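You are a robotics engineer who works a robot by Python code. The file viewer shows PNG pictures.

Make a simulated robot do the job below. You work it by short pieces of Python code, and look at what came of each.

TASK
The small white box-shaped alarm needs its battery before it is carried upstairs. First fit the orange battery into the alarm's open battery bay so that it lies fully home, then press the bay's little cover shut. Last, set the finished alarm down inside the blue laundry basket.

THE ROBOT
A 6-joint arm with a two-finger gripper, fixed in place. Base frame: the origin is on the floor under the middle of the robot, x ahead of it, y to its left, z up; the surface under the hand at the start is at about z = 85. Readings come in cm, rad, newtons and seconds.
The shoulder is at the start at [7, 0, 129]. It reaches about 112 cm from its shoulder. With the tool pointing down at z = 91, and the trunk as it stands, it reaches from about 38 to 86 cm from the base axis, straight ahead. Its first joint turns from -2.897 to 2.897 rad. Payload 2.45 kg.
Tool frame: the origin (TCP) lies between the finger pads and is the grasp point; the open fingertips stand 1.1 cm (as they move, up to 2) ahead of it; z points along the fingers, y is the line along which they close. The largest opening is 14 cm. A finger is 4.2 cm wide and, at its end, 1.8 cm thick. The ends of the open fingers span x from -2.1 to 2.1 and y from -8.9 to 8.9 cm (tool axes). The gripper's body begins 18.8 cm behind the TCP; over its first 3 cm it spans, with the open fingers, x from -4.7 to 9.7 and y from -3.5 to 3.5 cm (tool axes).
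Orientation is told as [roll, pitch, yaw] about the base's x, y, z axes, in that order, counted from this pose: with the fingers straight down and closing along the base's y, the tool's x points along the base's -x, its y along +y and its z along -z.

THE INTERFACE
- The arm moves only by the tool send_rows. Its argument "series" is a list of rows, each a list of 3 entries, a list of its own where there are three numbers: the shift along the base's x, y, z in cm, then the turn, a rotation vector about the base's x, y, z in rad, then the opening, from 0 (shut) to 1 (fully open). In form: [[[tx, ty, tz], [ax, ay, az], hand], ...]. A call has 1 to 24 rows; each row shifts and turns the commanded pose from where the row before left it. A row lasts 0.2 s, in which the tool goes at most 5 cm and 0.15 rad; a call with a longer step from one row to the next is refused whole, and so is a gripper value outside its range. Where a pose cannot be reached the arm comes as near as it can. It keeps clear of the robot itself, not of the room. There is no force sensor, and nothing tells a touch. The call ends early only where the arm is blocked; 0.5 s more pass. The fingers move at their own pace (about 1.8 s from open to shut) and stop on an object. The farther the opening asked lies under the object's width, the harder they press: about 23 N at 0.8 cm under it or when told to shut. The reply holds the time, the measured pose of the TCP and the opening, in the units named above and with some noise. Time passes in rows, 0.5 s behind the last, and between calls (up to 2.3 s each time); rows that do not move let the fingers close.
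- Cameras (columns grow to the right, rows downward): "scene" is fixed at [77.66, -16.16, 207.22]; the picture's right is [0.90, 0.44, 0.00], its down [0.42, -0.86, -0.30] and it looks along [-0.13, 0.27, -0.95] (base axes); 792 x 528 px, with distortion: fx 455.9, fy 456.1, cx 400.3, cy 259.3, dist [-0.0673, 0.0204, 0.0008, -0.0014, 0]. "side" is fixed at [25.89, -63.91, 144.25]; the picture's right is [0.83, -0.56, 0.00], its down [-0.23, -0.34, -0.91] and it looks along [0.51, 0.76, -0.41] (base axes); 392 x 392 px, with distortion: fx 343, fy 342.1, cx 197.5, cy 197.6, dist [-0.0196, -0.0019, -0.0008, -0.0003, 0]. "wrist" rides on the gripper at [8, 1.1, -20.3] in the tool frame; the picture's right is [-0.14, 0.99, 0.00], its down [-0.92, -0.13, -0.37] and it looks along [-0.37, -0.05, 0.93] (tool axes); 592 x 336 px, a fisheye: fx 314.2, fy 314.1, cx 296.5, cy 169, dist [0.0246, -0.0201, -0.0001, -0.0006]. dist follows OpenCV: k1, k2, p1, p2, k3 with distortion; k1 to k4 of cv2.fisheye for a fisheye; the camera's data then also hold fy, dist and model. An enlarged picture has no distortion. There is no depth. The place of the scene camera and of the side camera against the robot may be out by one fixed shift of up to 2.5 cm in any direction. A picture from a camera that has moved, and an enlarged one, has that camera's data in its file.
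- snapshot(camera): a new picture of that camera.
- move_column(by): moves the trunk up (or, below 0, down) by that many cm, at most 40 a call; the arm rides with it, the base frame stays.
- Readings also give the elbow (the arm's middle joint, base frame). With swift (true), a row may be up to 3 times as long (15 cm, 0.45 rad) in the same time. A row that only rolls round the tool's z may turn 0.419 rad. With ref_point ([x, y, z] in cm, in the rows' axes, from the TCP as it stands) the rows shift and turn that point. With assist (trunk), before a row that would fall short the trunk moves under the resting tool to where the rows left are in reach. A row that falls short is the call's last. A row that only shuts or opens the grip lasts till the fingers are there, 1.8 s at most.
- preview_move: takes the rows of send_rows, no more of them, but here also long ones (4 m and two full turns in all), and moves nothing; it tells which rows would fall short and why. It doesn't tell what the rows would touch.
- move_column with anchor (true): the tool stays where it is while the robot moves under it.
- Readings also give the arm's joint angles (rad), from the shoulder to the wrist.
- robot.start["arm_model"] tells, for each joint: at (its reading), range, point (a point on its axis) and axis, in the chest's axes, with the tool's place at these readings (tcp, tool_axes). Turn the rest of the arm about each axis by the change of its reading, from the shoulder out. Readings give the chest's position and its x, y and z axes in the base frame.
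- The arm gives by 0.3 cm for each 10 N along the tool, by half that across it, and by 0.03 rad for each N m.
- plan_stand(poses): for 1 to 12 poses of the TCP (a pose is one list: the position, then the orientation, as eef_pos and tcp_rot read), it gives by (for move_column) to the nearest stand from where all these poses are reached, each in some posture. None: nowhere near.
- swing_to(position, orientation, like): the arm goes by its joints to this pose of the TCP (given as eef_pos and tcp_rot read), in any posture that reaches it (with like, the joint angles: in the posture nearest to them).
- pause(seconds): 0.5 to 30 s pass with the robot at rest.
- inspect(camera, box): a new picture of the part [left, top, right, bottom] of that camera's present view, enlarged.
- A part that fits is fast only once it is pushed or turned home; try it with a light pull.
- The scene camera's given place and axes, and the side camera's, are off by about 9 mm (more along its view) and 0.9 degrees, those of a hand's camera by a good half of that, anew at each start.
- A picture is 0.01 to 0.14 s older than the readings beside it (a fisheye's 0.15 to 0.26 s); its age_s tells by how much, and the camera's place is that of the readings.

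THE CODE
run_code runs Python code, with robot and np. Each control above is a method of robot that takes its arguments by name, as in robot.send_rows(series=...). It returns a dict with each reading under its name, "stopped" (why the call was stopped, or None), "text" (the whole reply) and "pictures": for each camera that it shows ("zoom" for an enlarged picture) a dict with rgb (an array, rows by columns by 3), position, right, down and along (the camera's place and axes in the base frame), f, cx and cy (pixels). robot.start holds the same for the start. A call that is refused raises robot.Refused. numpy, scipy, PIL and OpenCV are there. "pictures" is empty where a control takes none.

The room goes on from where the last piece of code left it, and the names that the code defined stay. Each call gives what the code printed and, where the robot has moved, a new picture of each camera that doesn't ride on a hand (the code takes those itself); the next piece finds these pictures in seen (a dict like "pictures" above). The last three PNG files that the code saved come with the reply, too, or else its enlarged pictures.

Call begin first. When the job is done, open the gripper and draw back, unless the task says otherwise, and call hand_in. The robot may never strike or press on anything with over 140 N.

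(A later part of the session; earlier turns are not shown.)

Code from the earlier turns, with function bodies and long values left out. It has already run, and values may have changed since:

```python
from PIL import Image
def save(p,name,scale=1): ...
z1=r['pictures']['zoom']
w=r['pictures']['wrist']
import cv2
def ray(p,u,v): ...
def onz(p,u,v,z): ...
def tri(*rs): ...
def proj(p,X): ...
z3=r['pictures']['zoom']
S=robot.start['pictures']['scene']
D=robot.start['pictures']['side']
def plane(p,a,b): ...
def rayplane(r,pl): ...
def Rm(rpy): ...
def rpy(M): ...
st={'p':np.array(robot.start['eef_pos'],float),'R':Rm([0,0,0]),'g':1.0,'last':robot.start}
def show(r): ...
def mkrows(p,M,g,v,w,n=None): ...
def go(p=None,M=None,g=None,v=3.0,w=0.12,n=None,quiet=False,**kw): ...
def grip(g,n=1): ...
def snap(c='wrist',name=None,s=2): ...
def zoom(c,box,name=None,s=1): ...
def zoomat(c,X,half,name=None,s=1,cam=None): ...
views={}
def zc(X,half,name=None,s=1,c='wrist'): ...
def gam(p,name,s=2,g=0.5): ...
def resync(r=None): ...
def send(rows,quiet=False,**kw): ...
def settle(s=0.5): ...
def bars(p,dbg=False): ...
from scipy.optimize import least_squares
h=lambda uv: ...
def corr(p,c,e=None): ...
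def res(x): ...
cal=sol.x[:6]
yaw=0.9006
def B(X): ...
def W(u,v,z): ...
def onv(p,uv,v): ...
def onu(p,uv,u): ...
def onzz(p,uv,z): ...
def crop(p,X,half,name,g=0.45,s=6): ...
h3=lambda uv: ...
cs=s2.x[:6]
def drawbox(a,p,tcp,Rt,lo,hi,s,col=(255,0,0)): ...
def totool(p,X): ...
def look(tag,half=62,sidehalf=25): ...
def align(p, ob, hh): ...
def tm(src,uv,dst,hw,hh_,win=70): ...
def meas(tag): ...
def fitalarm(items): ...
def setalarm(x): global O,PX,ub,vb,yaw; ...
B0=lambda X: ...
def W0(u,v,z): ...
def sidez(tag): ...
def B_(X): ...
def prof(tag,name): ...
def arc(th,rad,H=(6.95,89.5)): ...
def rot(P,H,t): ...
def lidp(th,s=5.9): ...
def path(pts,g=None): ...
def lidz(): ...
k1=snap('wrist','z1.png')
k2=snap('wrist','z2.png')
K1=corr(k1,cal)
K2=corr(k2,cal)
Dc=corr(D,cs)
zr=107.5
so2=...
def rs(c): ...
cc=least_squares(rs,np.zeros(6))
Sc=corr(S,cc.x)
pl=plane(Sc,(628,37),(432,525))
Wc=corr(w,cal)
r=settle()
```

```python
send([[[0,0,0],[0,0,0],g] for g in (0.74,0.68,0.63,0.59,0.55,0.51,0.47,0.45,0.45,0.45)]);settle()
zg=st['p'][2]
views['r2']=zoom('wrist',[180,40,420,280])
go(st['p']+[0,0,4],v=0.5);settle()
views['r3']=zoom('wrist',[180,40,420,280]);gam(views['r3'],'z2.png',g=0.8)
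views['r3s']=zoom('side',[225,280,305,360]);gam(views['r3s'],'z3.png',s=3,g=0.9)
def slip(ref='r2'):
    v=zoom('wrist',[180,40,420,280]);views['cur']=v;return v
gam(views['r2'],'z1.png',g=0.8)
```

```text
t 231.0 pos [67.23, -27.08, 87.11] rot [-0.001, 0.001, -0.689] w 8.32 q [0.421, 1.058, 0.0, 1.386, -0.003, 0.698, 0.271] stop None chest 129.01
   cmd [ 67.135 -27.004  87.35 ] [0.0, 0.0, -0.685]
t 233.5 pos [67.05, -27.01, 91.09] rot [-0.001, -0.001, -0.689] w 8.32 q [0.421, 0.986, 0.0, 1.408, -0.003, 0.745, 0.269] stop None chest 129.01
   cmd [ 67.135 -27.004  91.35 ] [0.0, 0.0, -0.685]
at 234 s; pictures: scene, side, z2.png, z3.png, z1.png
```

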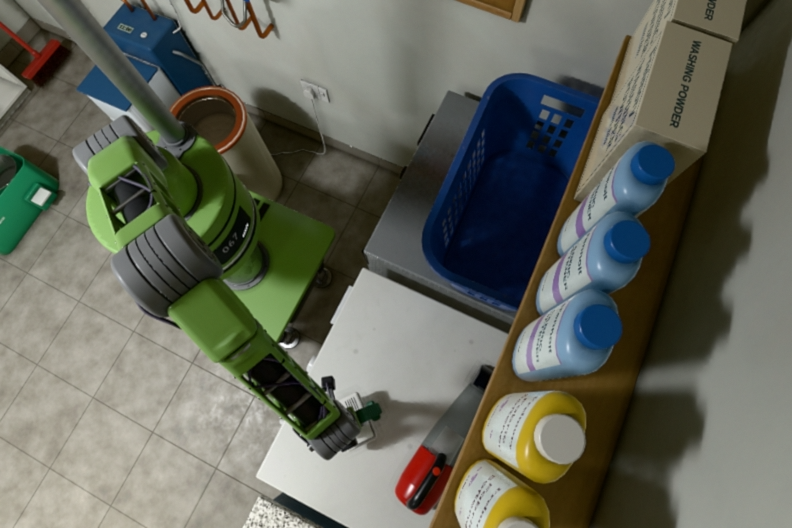

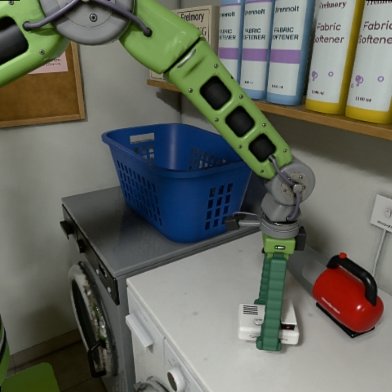

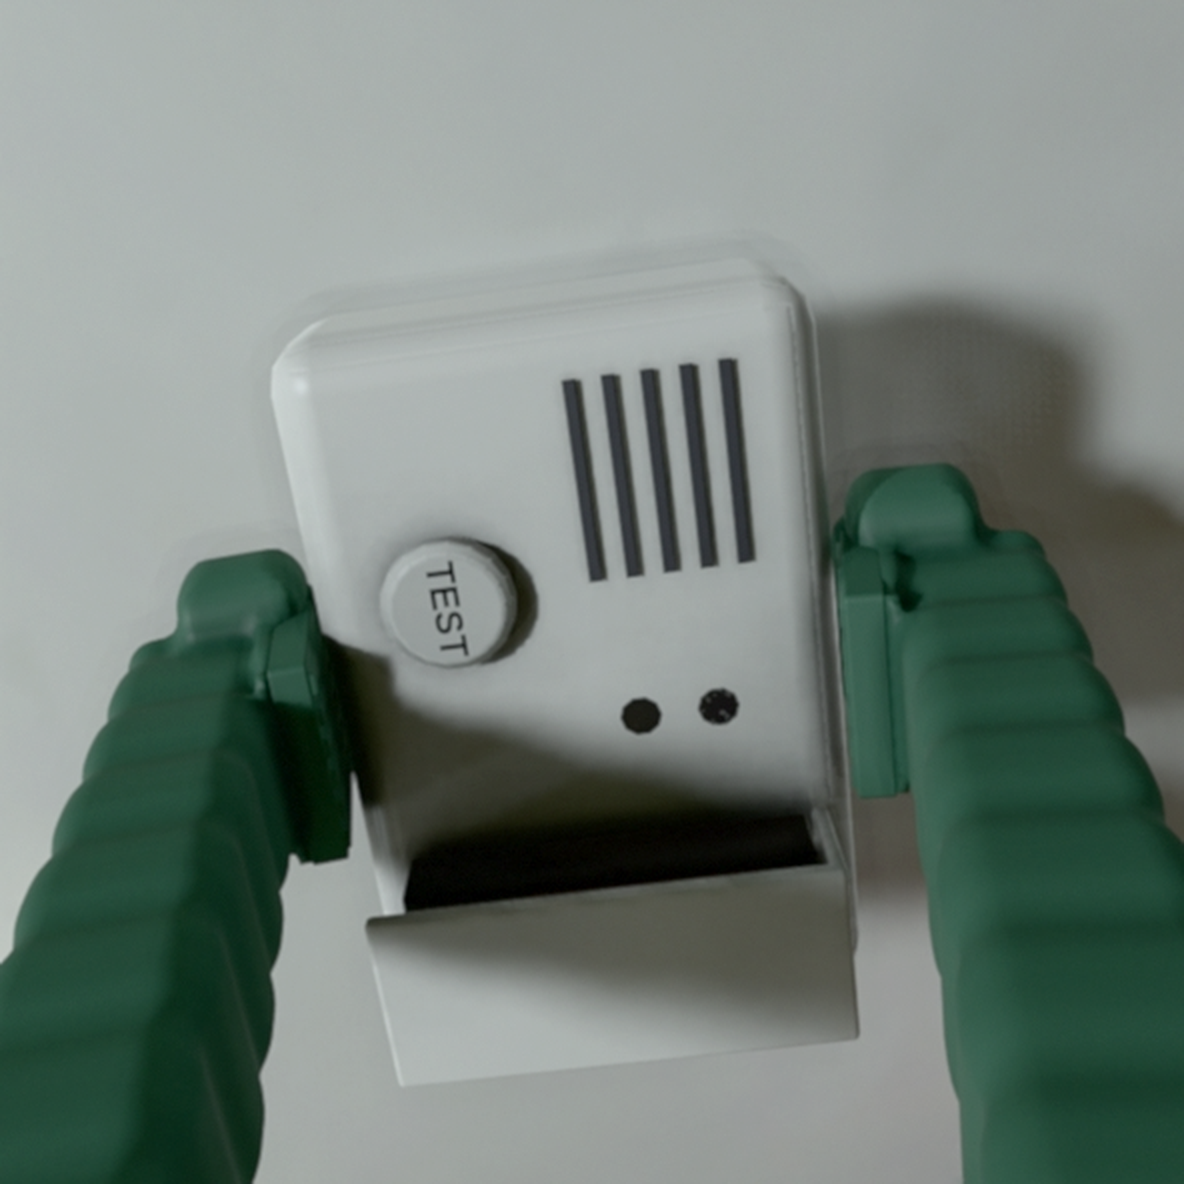

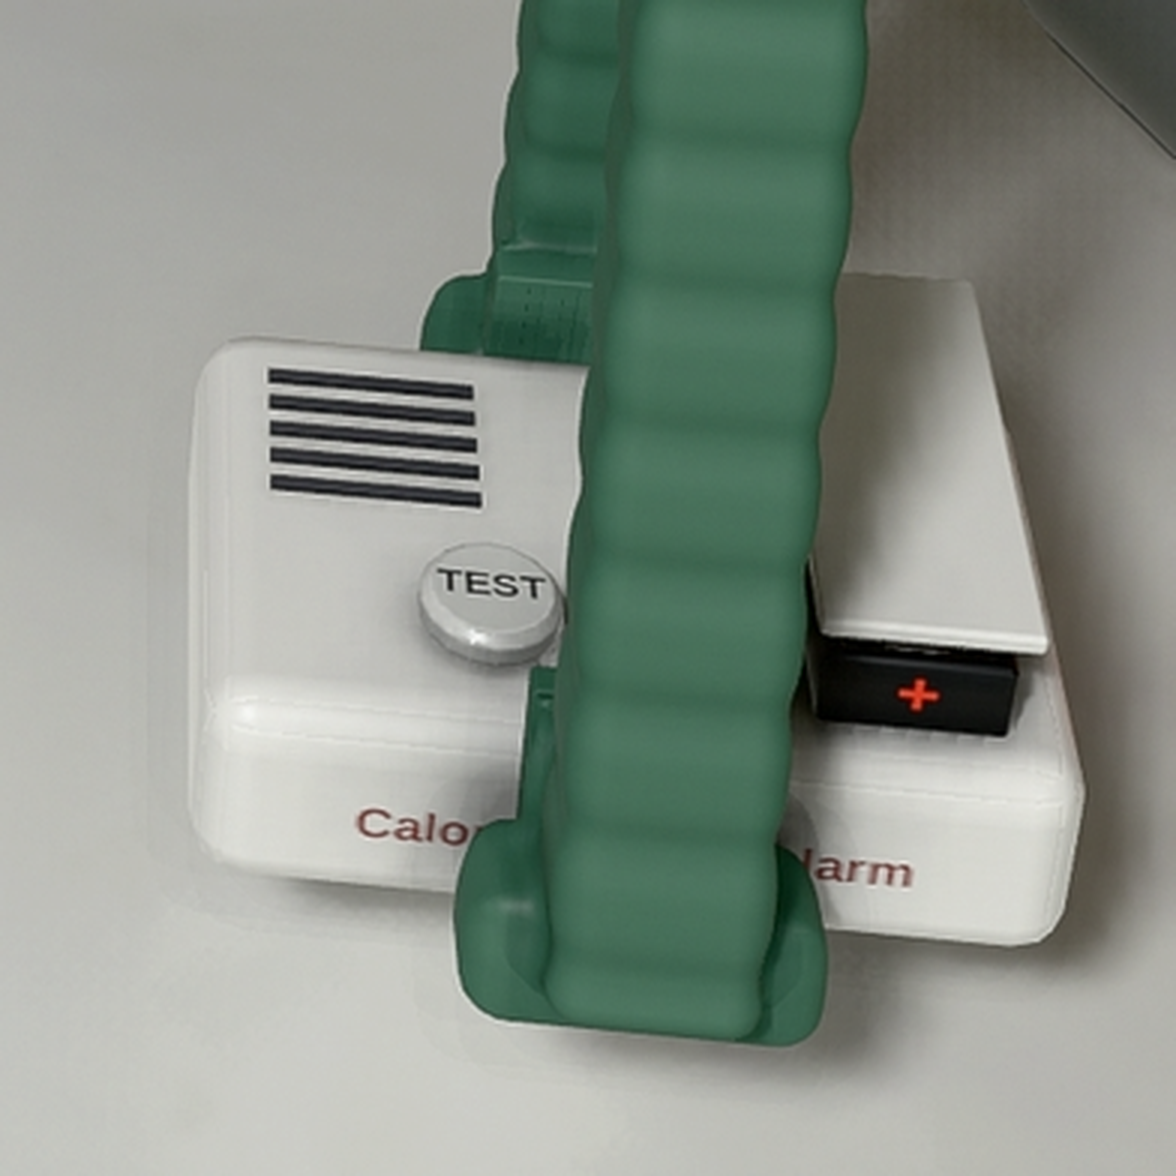

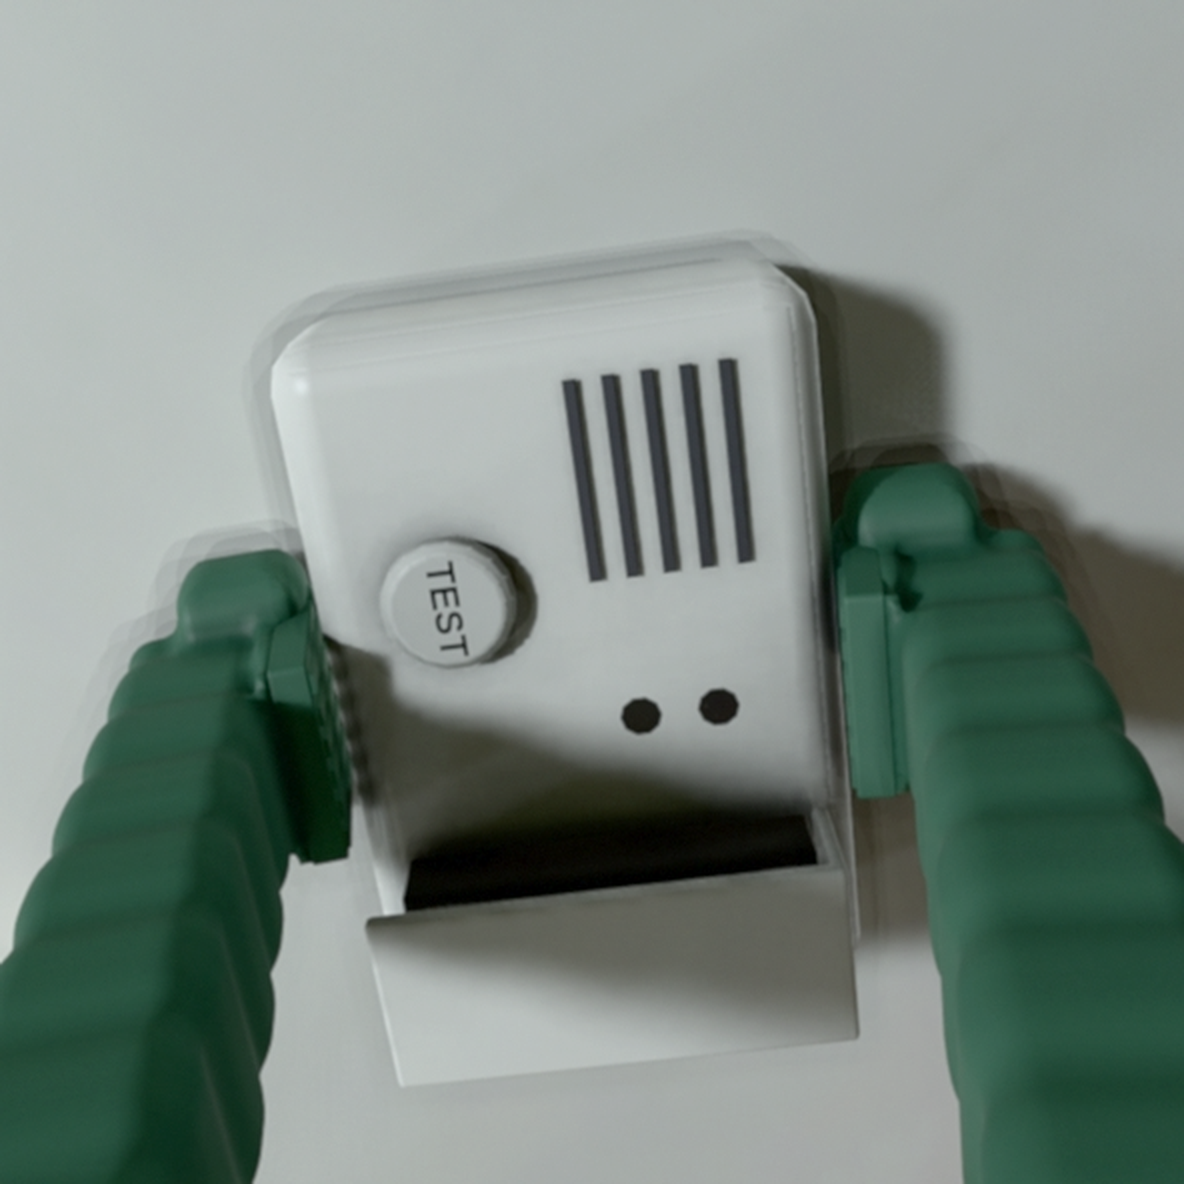

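```python
wp=[np.array(p,float) for p in ([67,-22,106],[68,-8,119],[75.3,26,119],[77,26,101],[79,26,88])]
rows=[];q=st['p'].copy()
for i,P in enumerate(wp):
    rows.append([(P-q).tolist(),[0,0,(-np.pi/2-(yaw-np.pi/2)) if i==1 else 0],st['g']]);q=P
print(robot.preview_move(series=rows)['text'])
go(wp[0],v=1.5,quiet=True);go(wp[1],[0,0,-np.pi/2],v=1.5,w=0.07,quiet=True);go(wp[2],v=1.5);settle()
k3=snap('wrist','z1.png')
```

```text
every row is in reach
t 244.8 pos [75.42, 26.06, 118.74] rot [-0.003, -0.004, -1.572] w 8.32 q [-0.367, 0.881, 0.0, 0.836, -0.002, 1.426, 1.939] stop None chest 129.01
   cmd [ 75.3  26.  119. ] [0.0, 0.0, -1.571]
at 245 s; pictures: scene, side, z1.png
```

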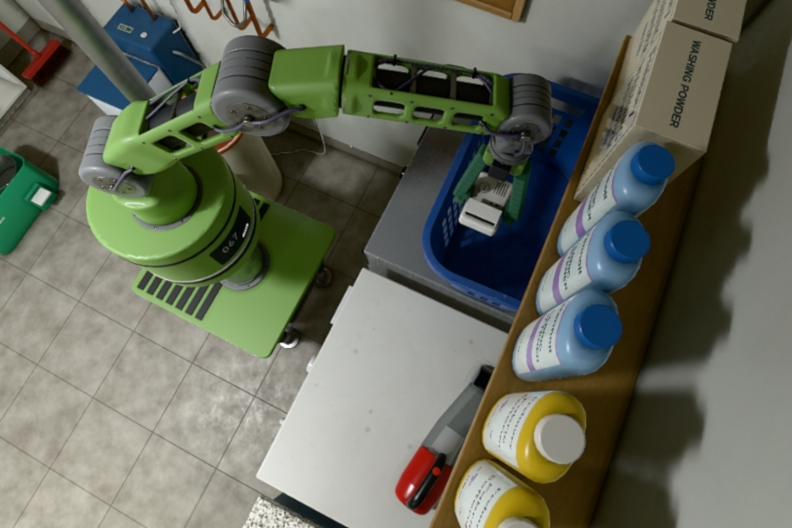

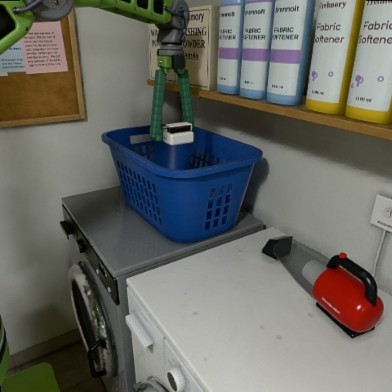

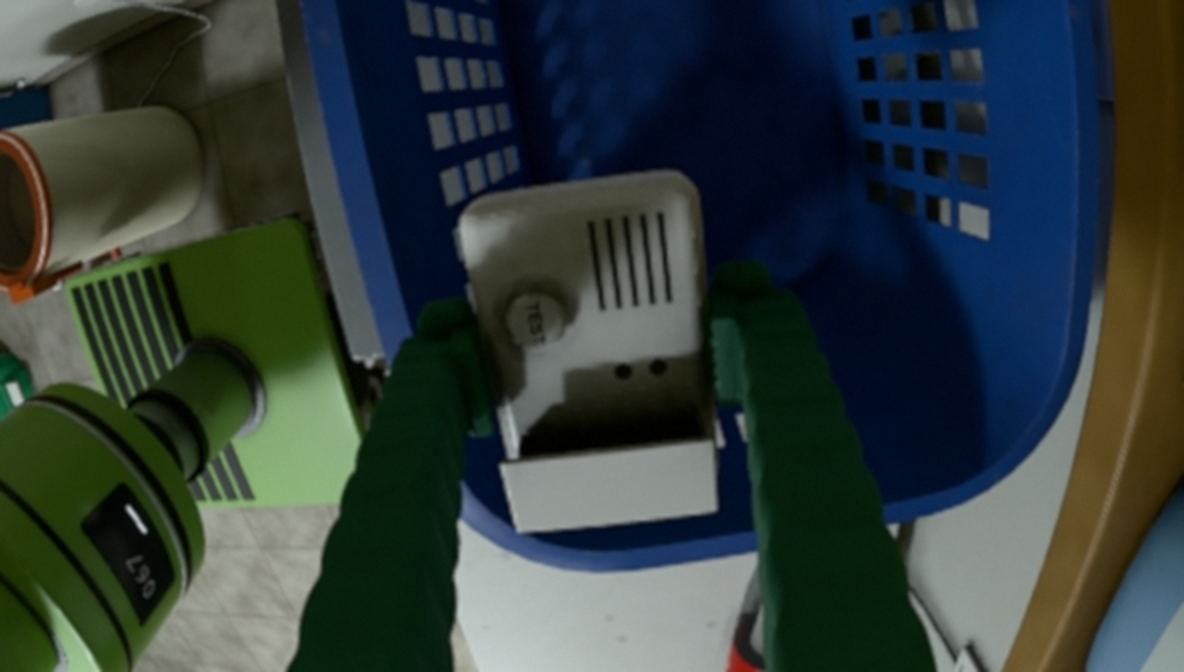

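```python
go([77,27,102],v=1.3);settle();k4=snap('wrist','z1.png')
save(zoom('side',[100,40,280,220]),'z2.png',2.5)
```

```text
t 248.5 pos [76.93, 27.16, 101.88] rot [-0.001, -0.002, -1.572] w 8.32 q [-0.37, 1.065, 0.0, 0.922, -0.002, 1.157, 1.943] stop None chest 129.01
   cmd [ 77.  27. 102.] [0.0, 0.0, -1.571]
at 249 s; pictures: scene, side, z1.png, z2.png
```

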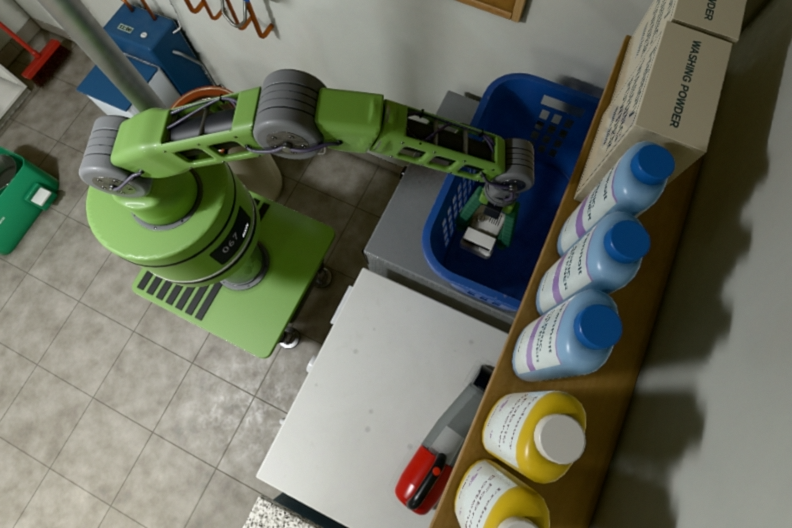

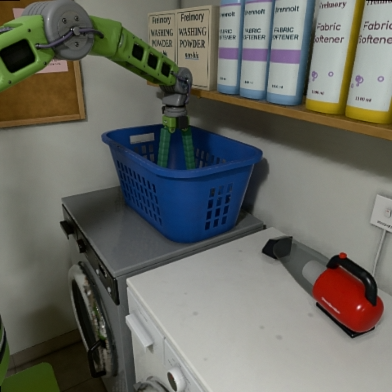

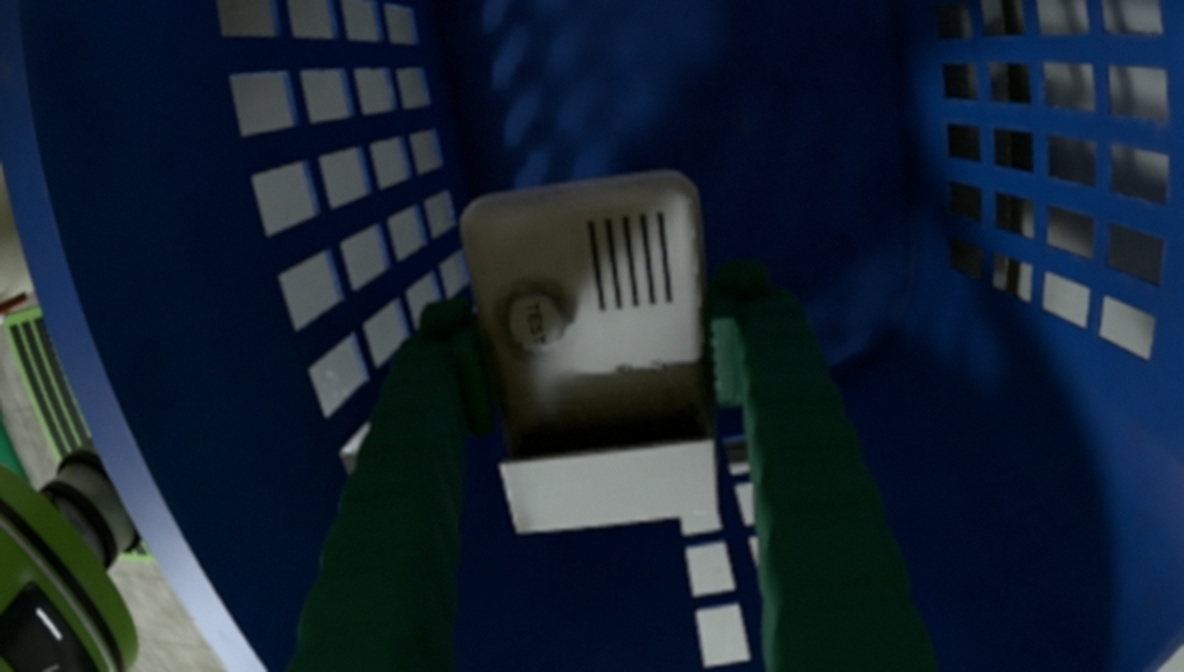

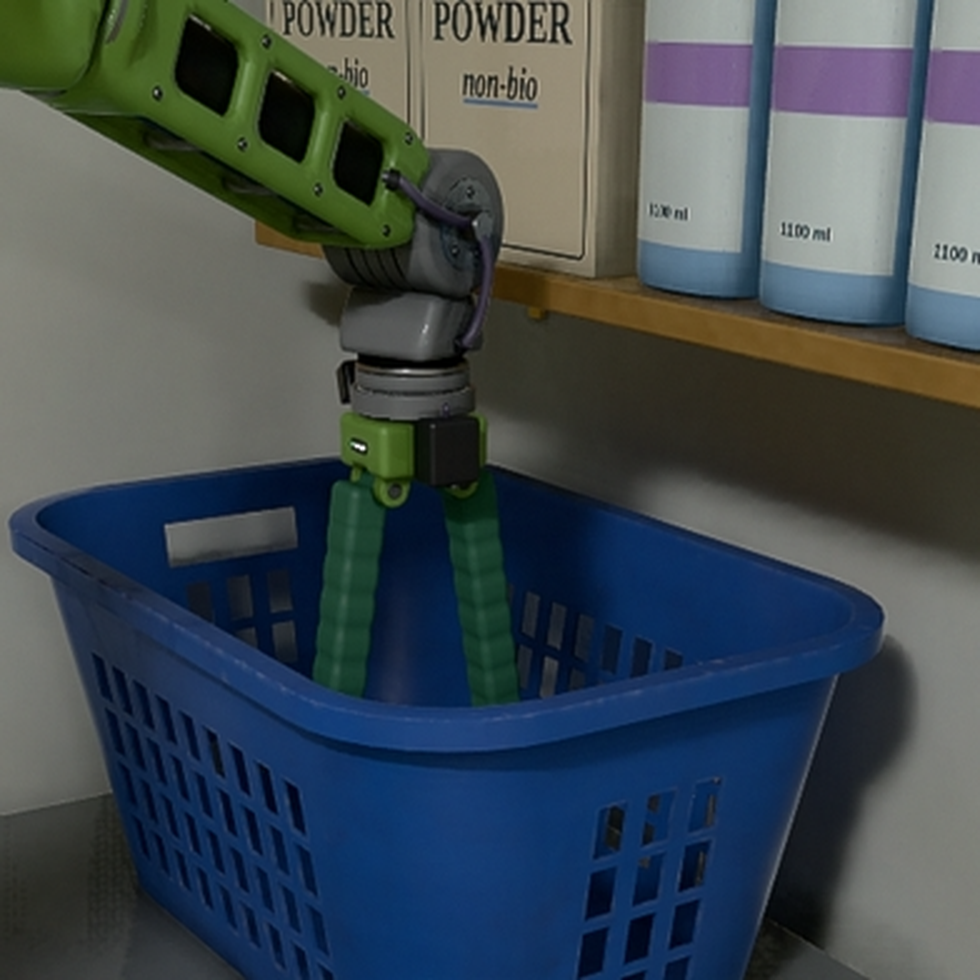

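```python
go([79,27,91.5],v=1.0);settle();k5=snap('wrist');gam(k5,'z1.png',g=0.55);gam(k4,'z3.png',g=0.55)
save(zoom('side',[100,70,280,250]),'z2.png',2.5)
```

```text
t 251.6 pos [78.99, 27.04, 91.31] rot [-0.001, -0.002, -1.572] w 8.32 q [-0.36, 1.272, 0.0, 0.777, -0.002, 1.094, 1.934] stop None chest 129.01
   cmd [79.  27.  91.5] [0.0, 0.0, -1.571]
at 252 s; pictures: scene, side, z1.png, z3.png, z2.png
```

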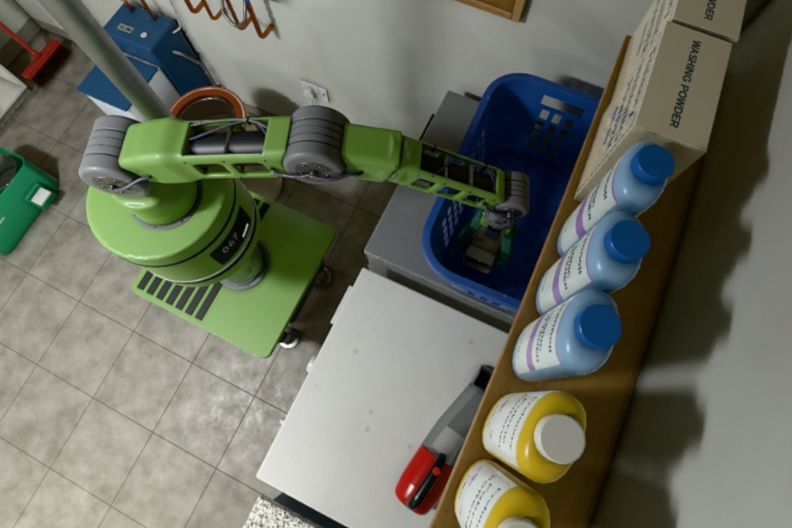

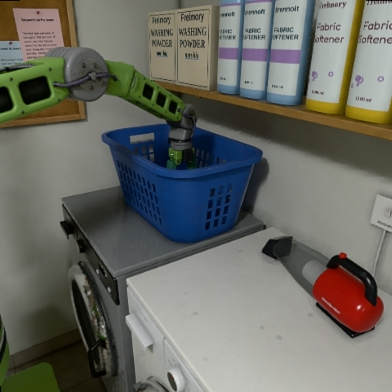

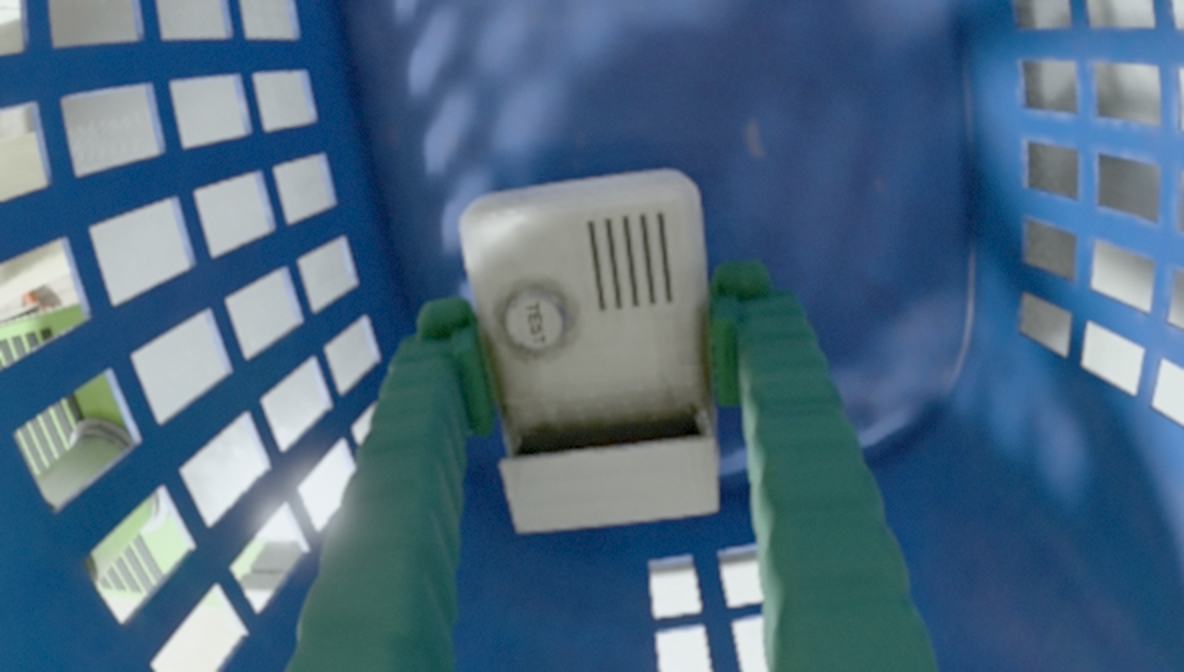

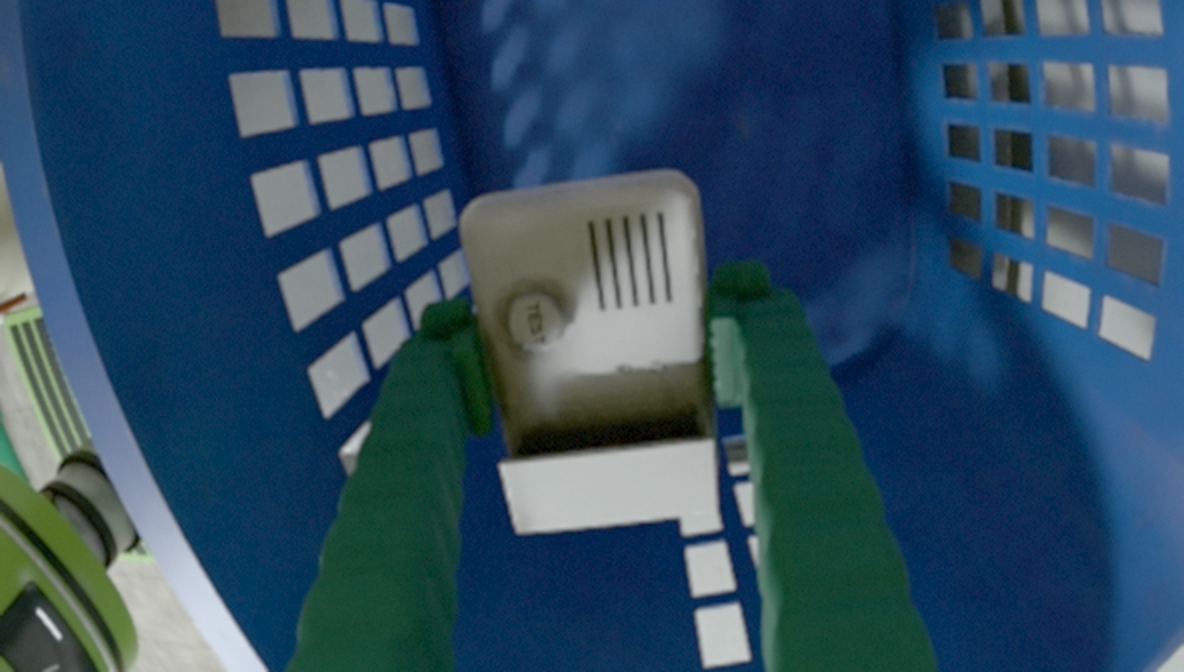

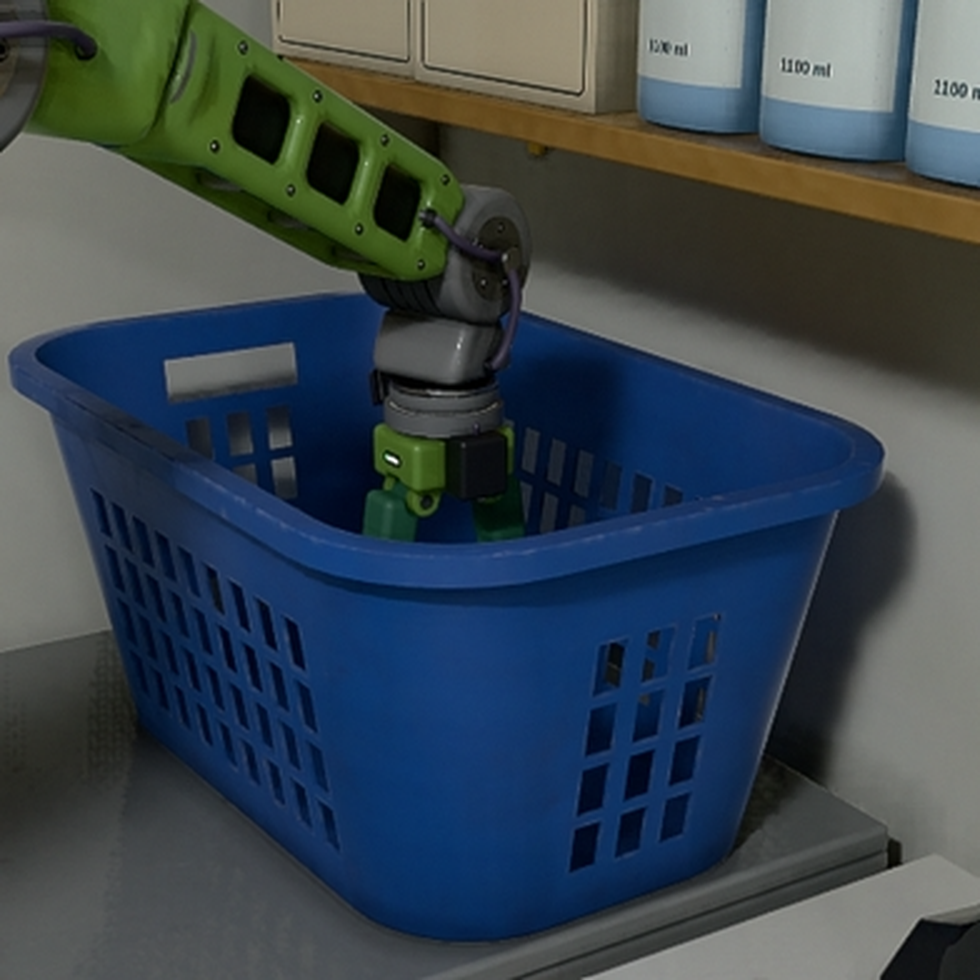

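```python
K4=corr(k4,cal);K5=corr(k5,cal)
for a,b in (((755,138),(743,124)),((577,160),(619,126)),((428,60),(503,62)),((443,135),(518,118))): print(tri(ray(K5,*h(a)),ray(K4,*h(b))))
for uv in ((380,200),(400,290),(735,470),(970,200)): print(onz(K5,*h(uv),85.3))
go([79,27,88.8],v=0.5);settle();k6=snap('wrist');gam(k6,'z1.png',g=0.55)
```

```text
(array([86.53 , 33.603, 85.419]), [0.07540177967972744, 0.07540177967971456])
(array([79.062, 34.336, 92.232]), [0.20878590110846407, 0.20878590110846632])
(array([72.725, 39.114, 83.54 ]), [0.020125458056705434, 0.02012545805670248])
(array([73.399, 35.542, 85.771]), [0.0019111010295582152, 0.0019111010295492139])
[69.838 33.208 85.3  ]
[69.842 28.9   85.3  ]
[84.806 17.006 85.3  ]
[97.494 30.075 85.3  ]
t 253.7 pos [79.0, 27.11, 88.72] rot [-0.003, -0.002, -1.572] w 8.32 q [-0.36, 1.318, 0.0, 0.752, -0.002, 1.073, 1.934] stop None chest 129.01
   cmd [79.  27.  88.8] [0.0, 0.0, -1.571]
at 254 s; pictures: scene, side, z1.png
```

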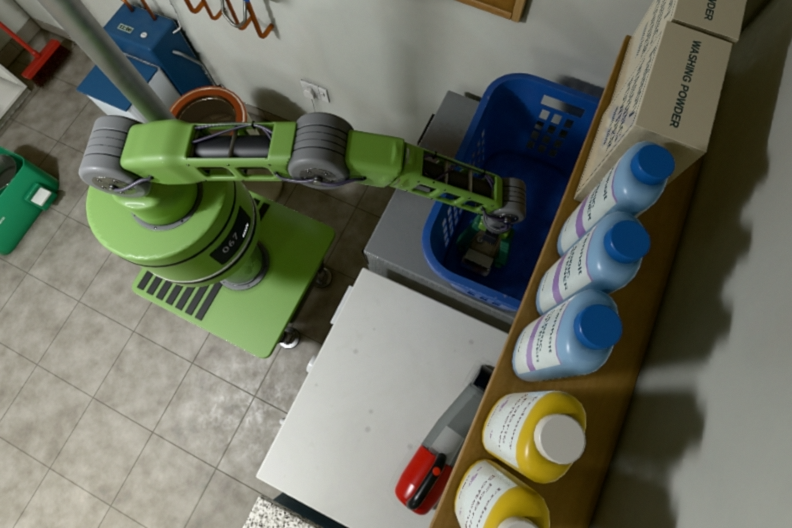

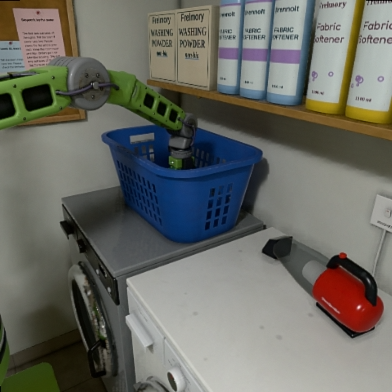

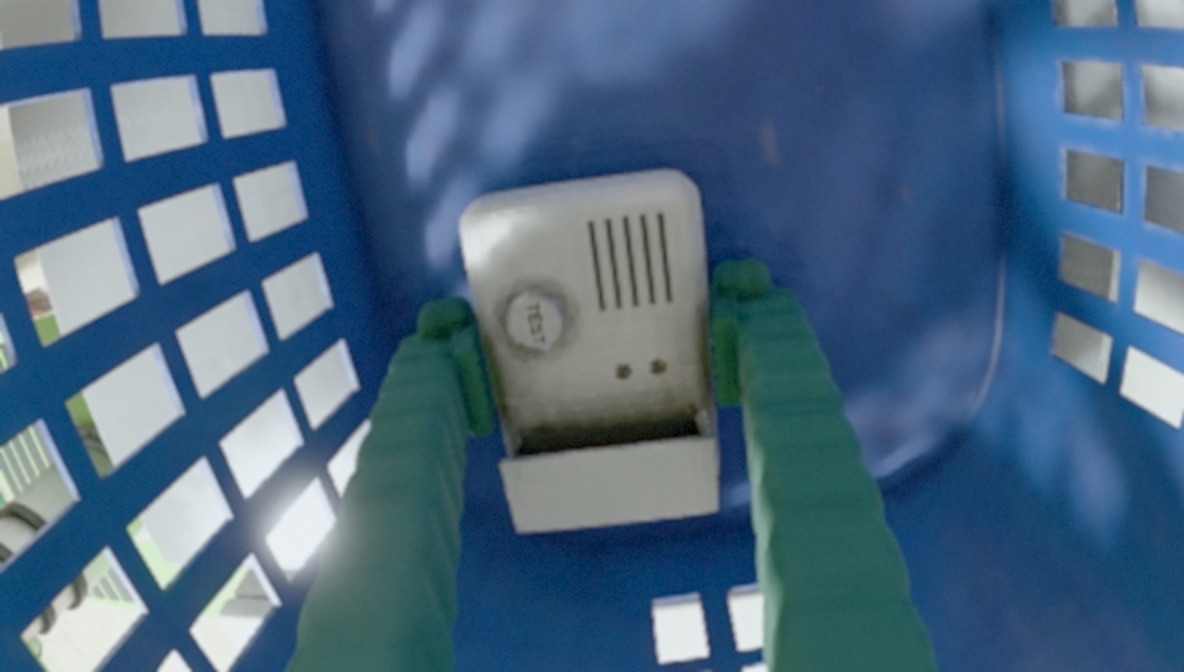

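```python
prev=zoom('wrist',[20,20,190,190])
def flow(a,b):
    A=cv2.cvtColor(np.asarray(a['rgb']).astype(np.uint8),cv2.COLOR_RGB2GRAY);Bm=cv2.cvtColor(np.asarray(b['rgb']).astype(np.uint8),cv2.COLOR_RGB2GRAY)
    P=cv2.goodFeaturesToTrack(A,30,0.1,20);Q,s,_=cv2.calcOpticalFlowPyrLK(A,Bm,P,None,winSize=(31,31))
    return np.median((Q-P)[s[:,0]==1,0],0)
low=0
for i in range(10):
    r=go(st['p']+[0,0,-0.25],v=0.125,quiet=True);cur=zoom('wrist',[20,20,190,190]);f=flow(prev,cur);prev=cur
    print(round(st['p'][2],2),r['eef_pos'],r['width'],f)
    low=low+1 if np.linalg.norm(f)<1.8 else 0
    if low>=2 or r['eef_pos'][2]-st['p'][2]>0.35: break
k7=snap('wrist');gam(k7,'z1.png',g=0.55)
```

```text
88.55 [79.0, 27.07, 88.39] 8.32 [-3.761  1.685]
88.3 [78.93, 27.06, 88.16] 8.32 [-6.855  3.068]
88.05 [78.97, 27.07, 87.84] 8.32 [-3.524  1.698]
87.8 [78.94, 26.95, 87.65] 8.32 [-7.587  3.436]
87.55 [78.92, 27.11, 87.56] 8.32 [-2.794  0.701]
87.3 [78.92, 27.1, 87.55] 8.32 [-0.935 -0.168]
87.05 [78.92, 27.1, 87.55] 8.32 [-0.05   0.086]
at 259 s; pictures: scene, side, z1.png
```

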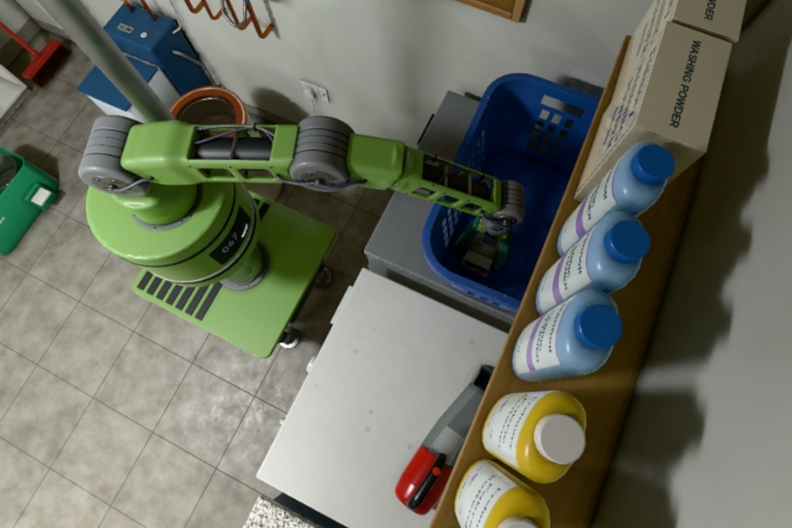

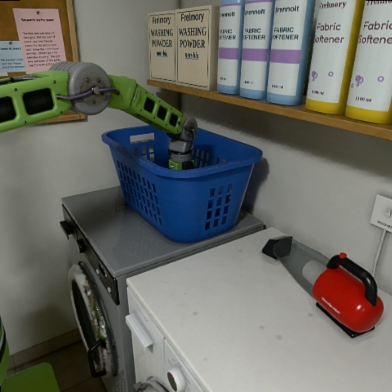

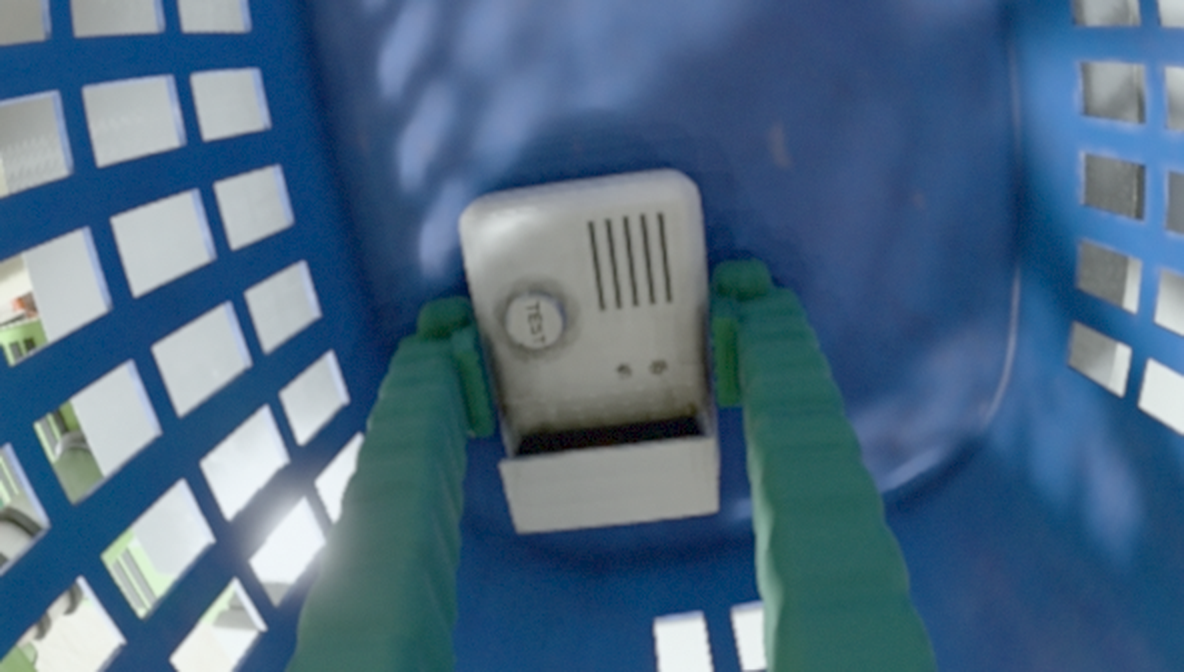

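```python
go([79,27,87.55],v=0.2,quiet=True)
send([[[0,0,0],[0,0,0],g] for g in (0.5,0.55,0.58,0.61,0.65,0.69,0.73,0.73,0.73)]);settle()
go([79,27,94],v=0.7);settle()
k8=snap('wrist');gam(k8,'z1.png',g=0.55)
views['e1']=zc([79,26,88],85);gam(views['e1'],'z2.png',g=0.55)
```

```text
t 262.3 pos [78.92, 27.1, 87.56] rot [-0.003, -0.002, -1.572] w 10.16 q [-0.36, 1.339, 0.0, 0.74, 0.0, 1.066, 1.932] stop None chest 129.0
   cmd [79.   27.   87.55] [0.0, 0.0, -1.571]
t 265.1 pos [79.0, 27.12, 93.89] rot [-0.001, -0.002, -1.572] w 10.16 q [-0.36, 1.234, 0.0, 0.785, 0.0, 1.124, 1.932] stop None chest 129.0
   cmd [79. 27. 94.] [0.0, 0.0, -1.571]
at 266 s; pictures: scene, side, z1.png, z2.png
```

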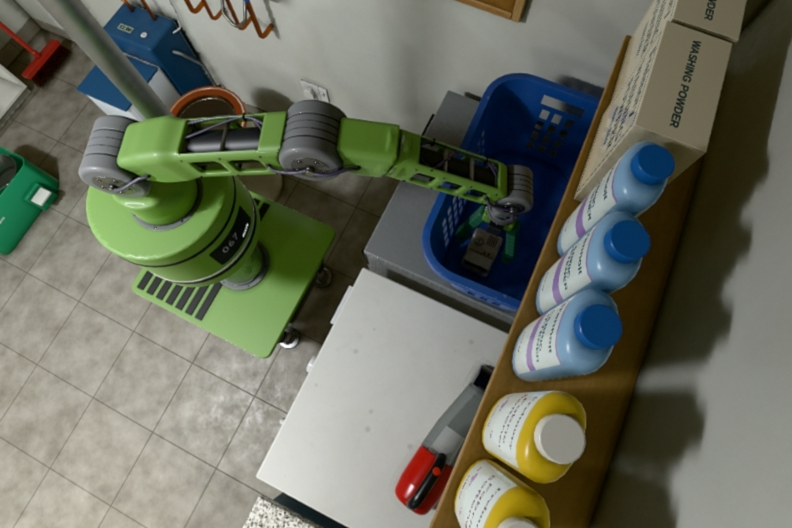

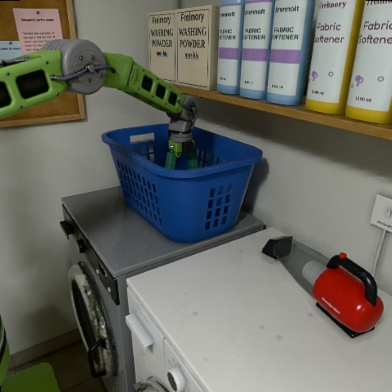

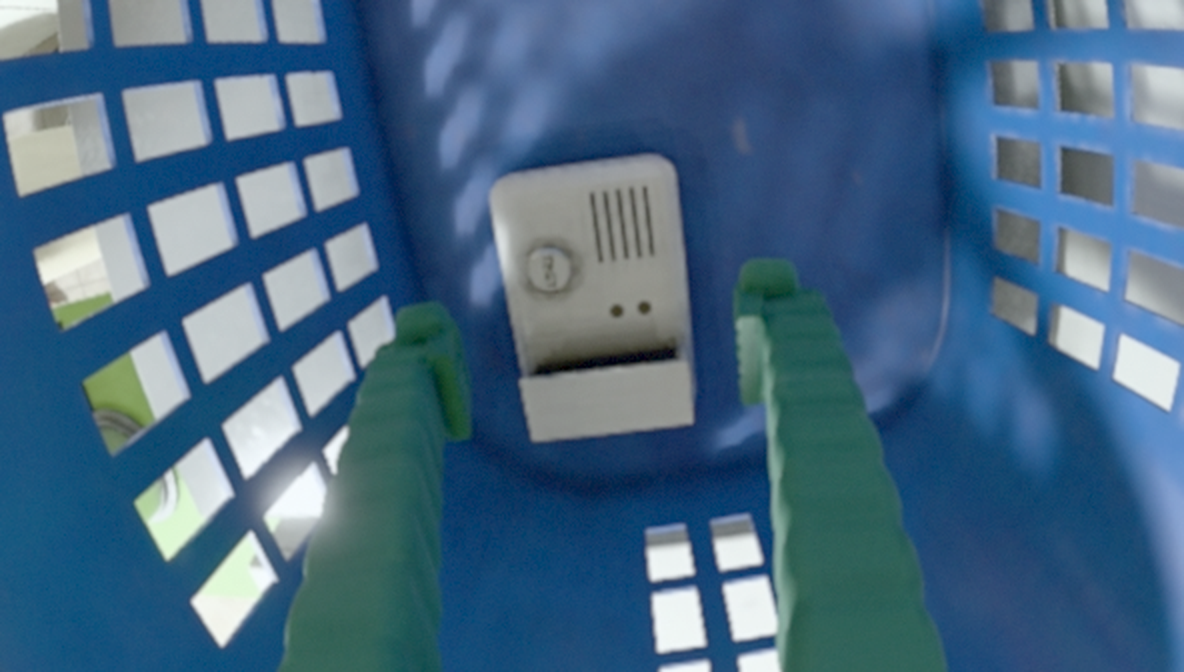

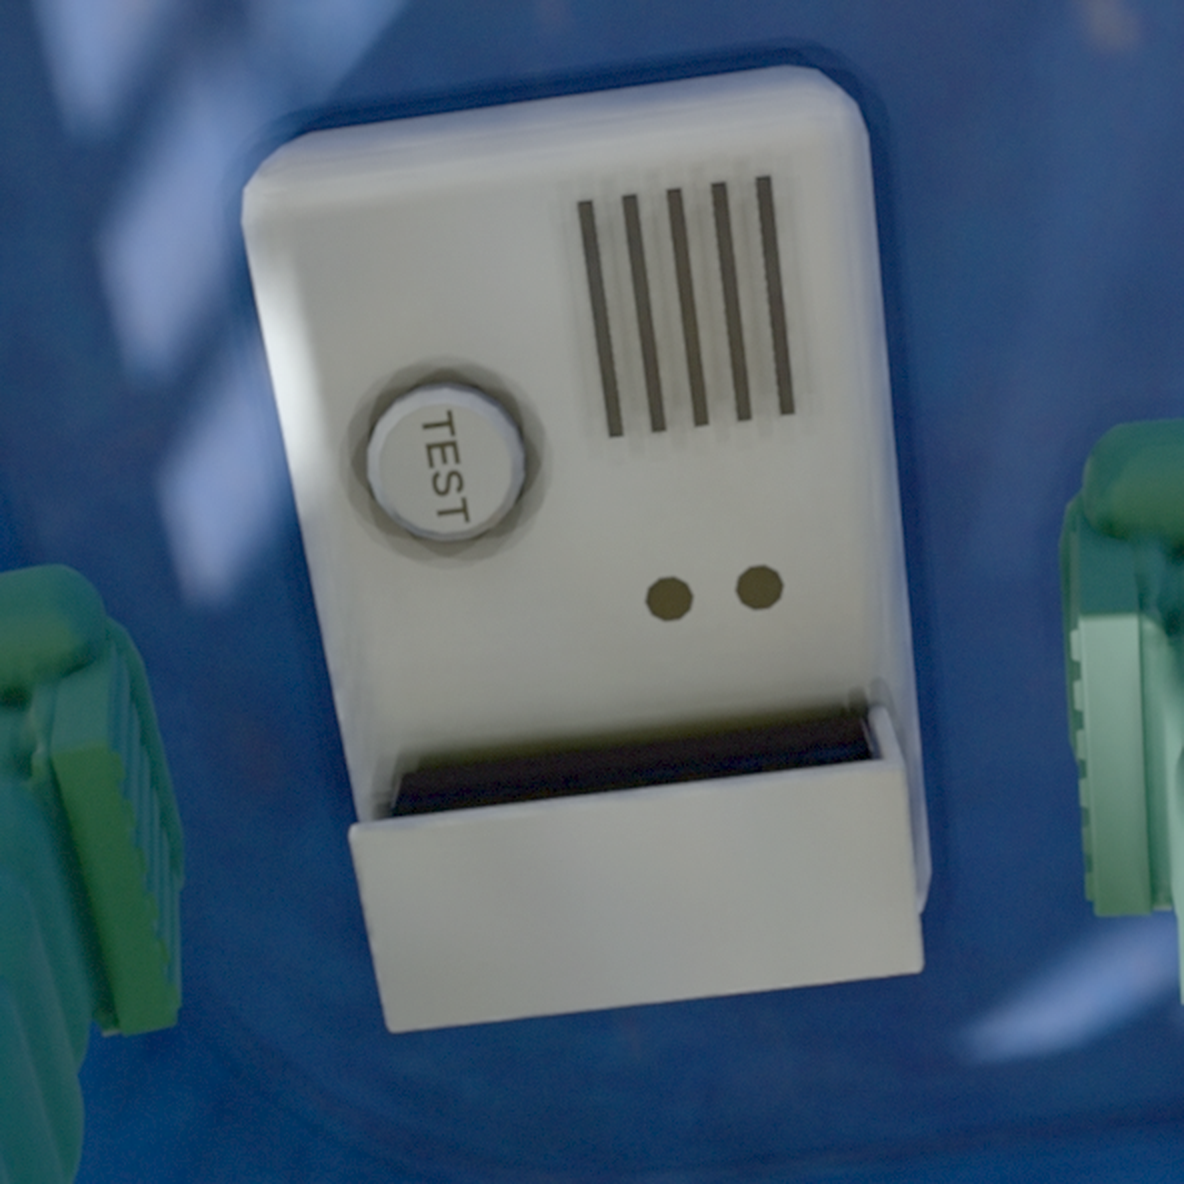

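```python
go([77,27,102],v=1.3,quiet=True);go([75.3,26,121],v=2,quiet=True);go([60,15,132],v=3,quiet=True);grip(1.0);settle(2)
save(zoom('scene',[420,190,555,300]),'z1.png',1.3)
a=np.asarray(snap('side')['rgb']).astype(int);b=np.asarray(D['rgb']).astype(int)
s1=np.asarray(snap('scene')['rgb']).astype(int);s0=np.asarray(S['rgb']).astype(int)
Image.fromarray(np.clip(np.abs(a-b)*3,0,255).astype(np.uint8)).resize((784,784)).save('z2.png')
Image.fromarray(np.clip(np.abs(s1-s0)*3,0,255).astype(np.uint8)).save('z3.png')
```

```text
t 272.9 pos [60.04, 15.19, 131.97] rot [0.001, 0.001, -1.572] w 13.97 q [-0.278, 0.312, 0.0, 1.452, 0.0, 1.375, 1.85] stop None chest 129.02
   cmd [ 60.  15. 132.] [0.0, 0.0, -1.571]
at 275 s; pictures: scene, side, z1.png, z2.png, z3.png
```

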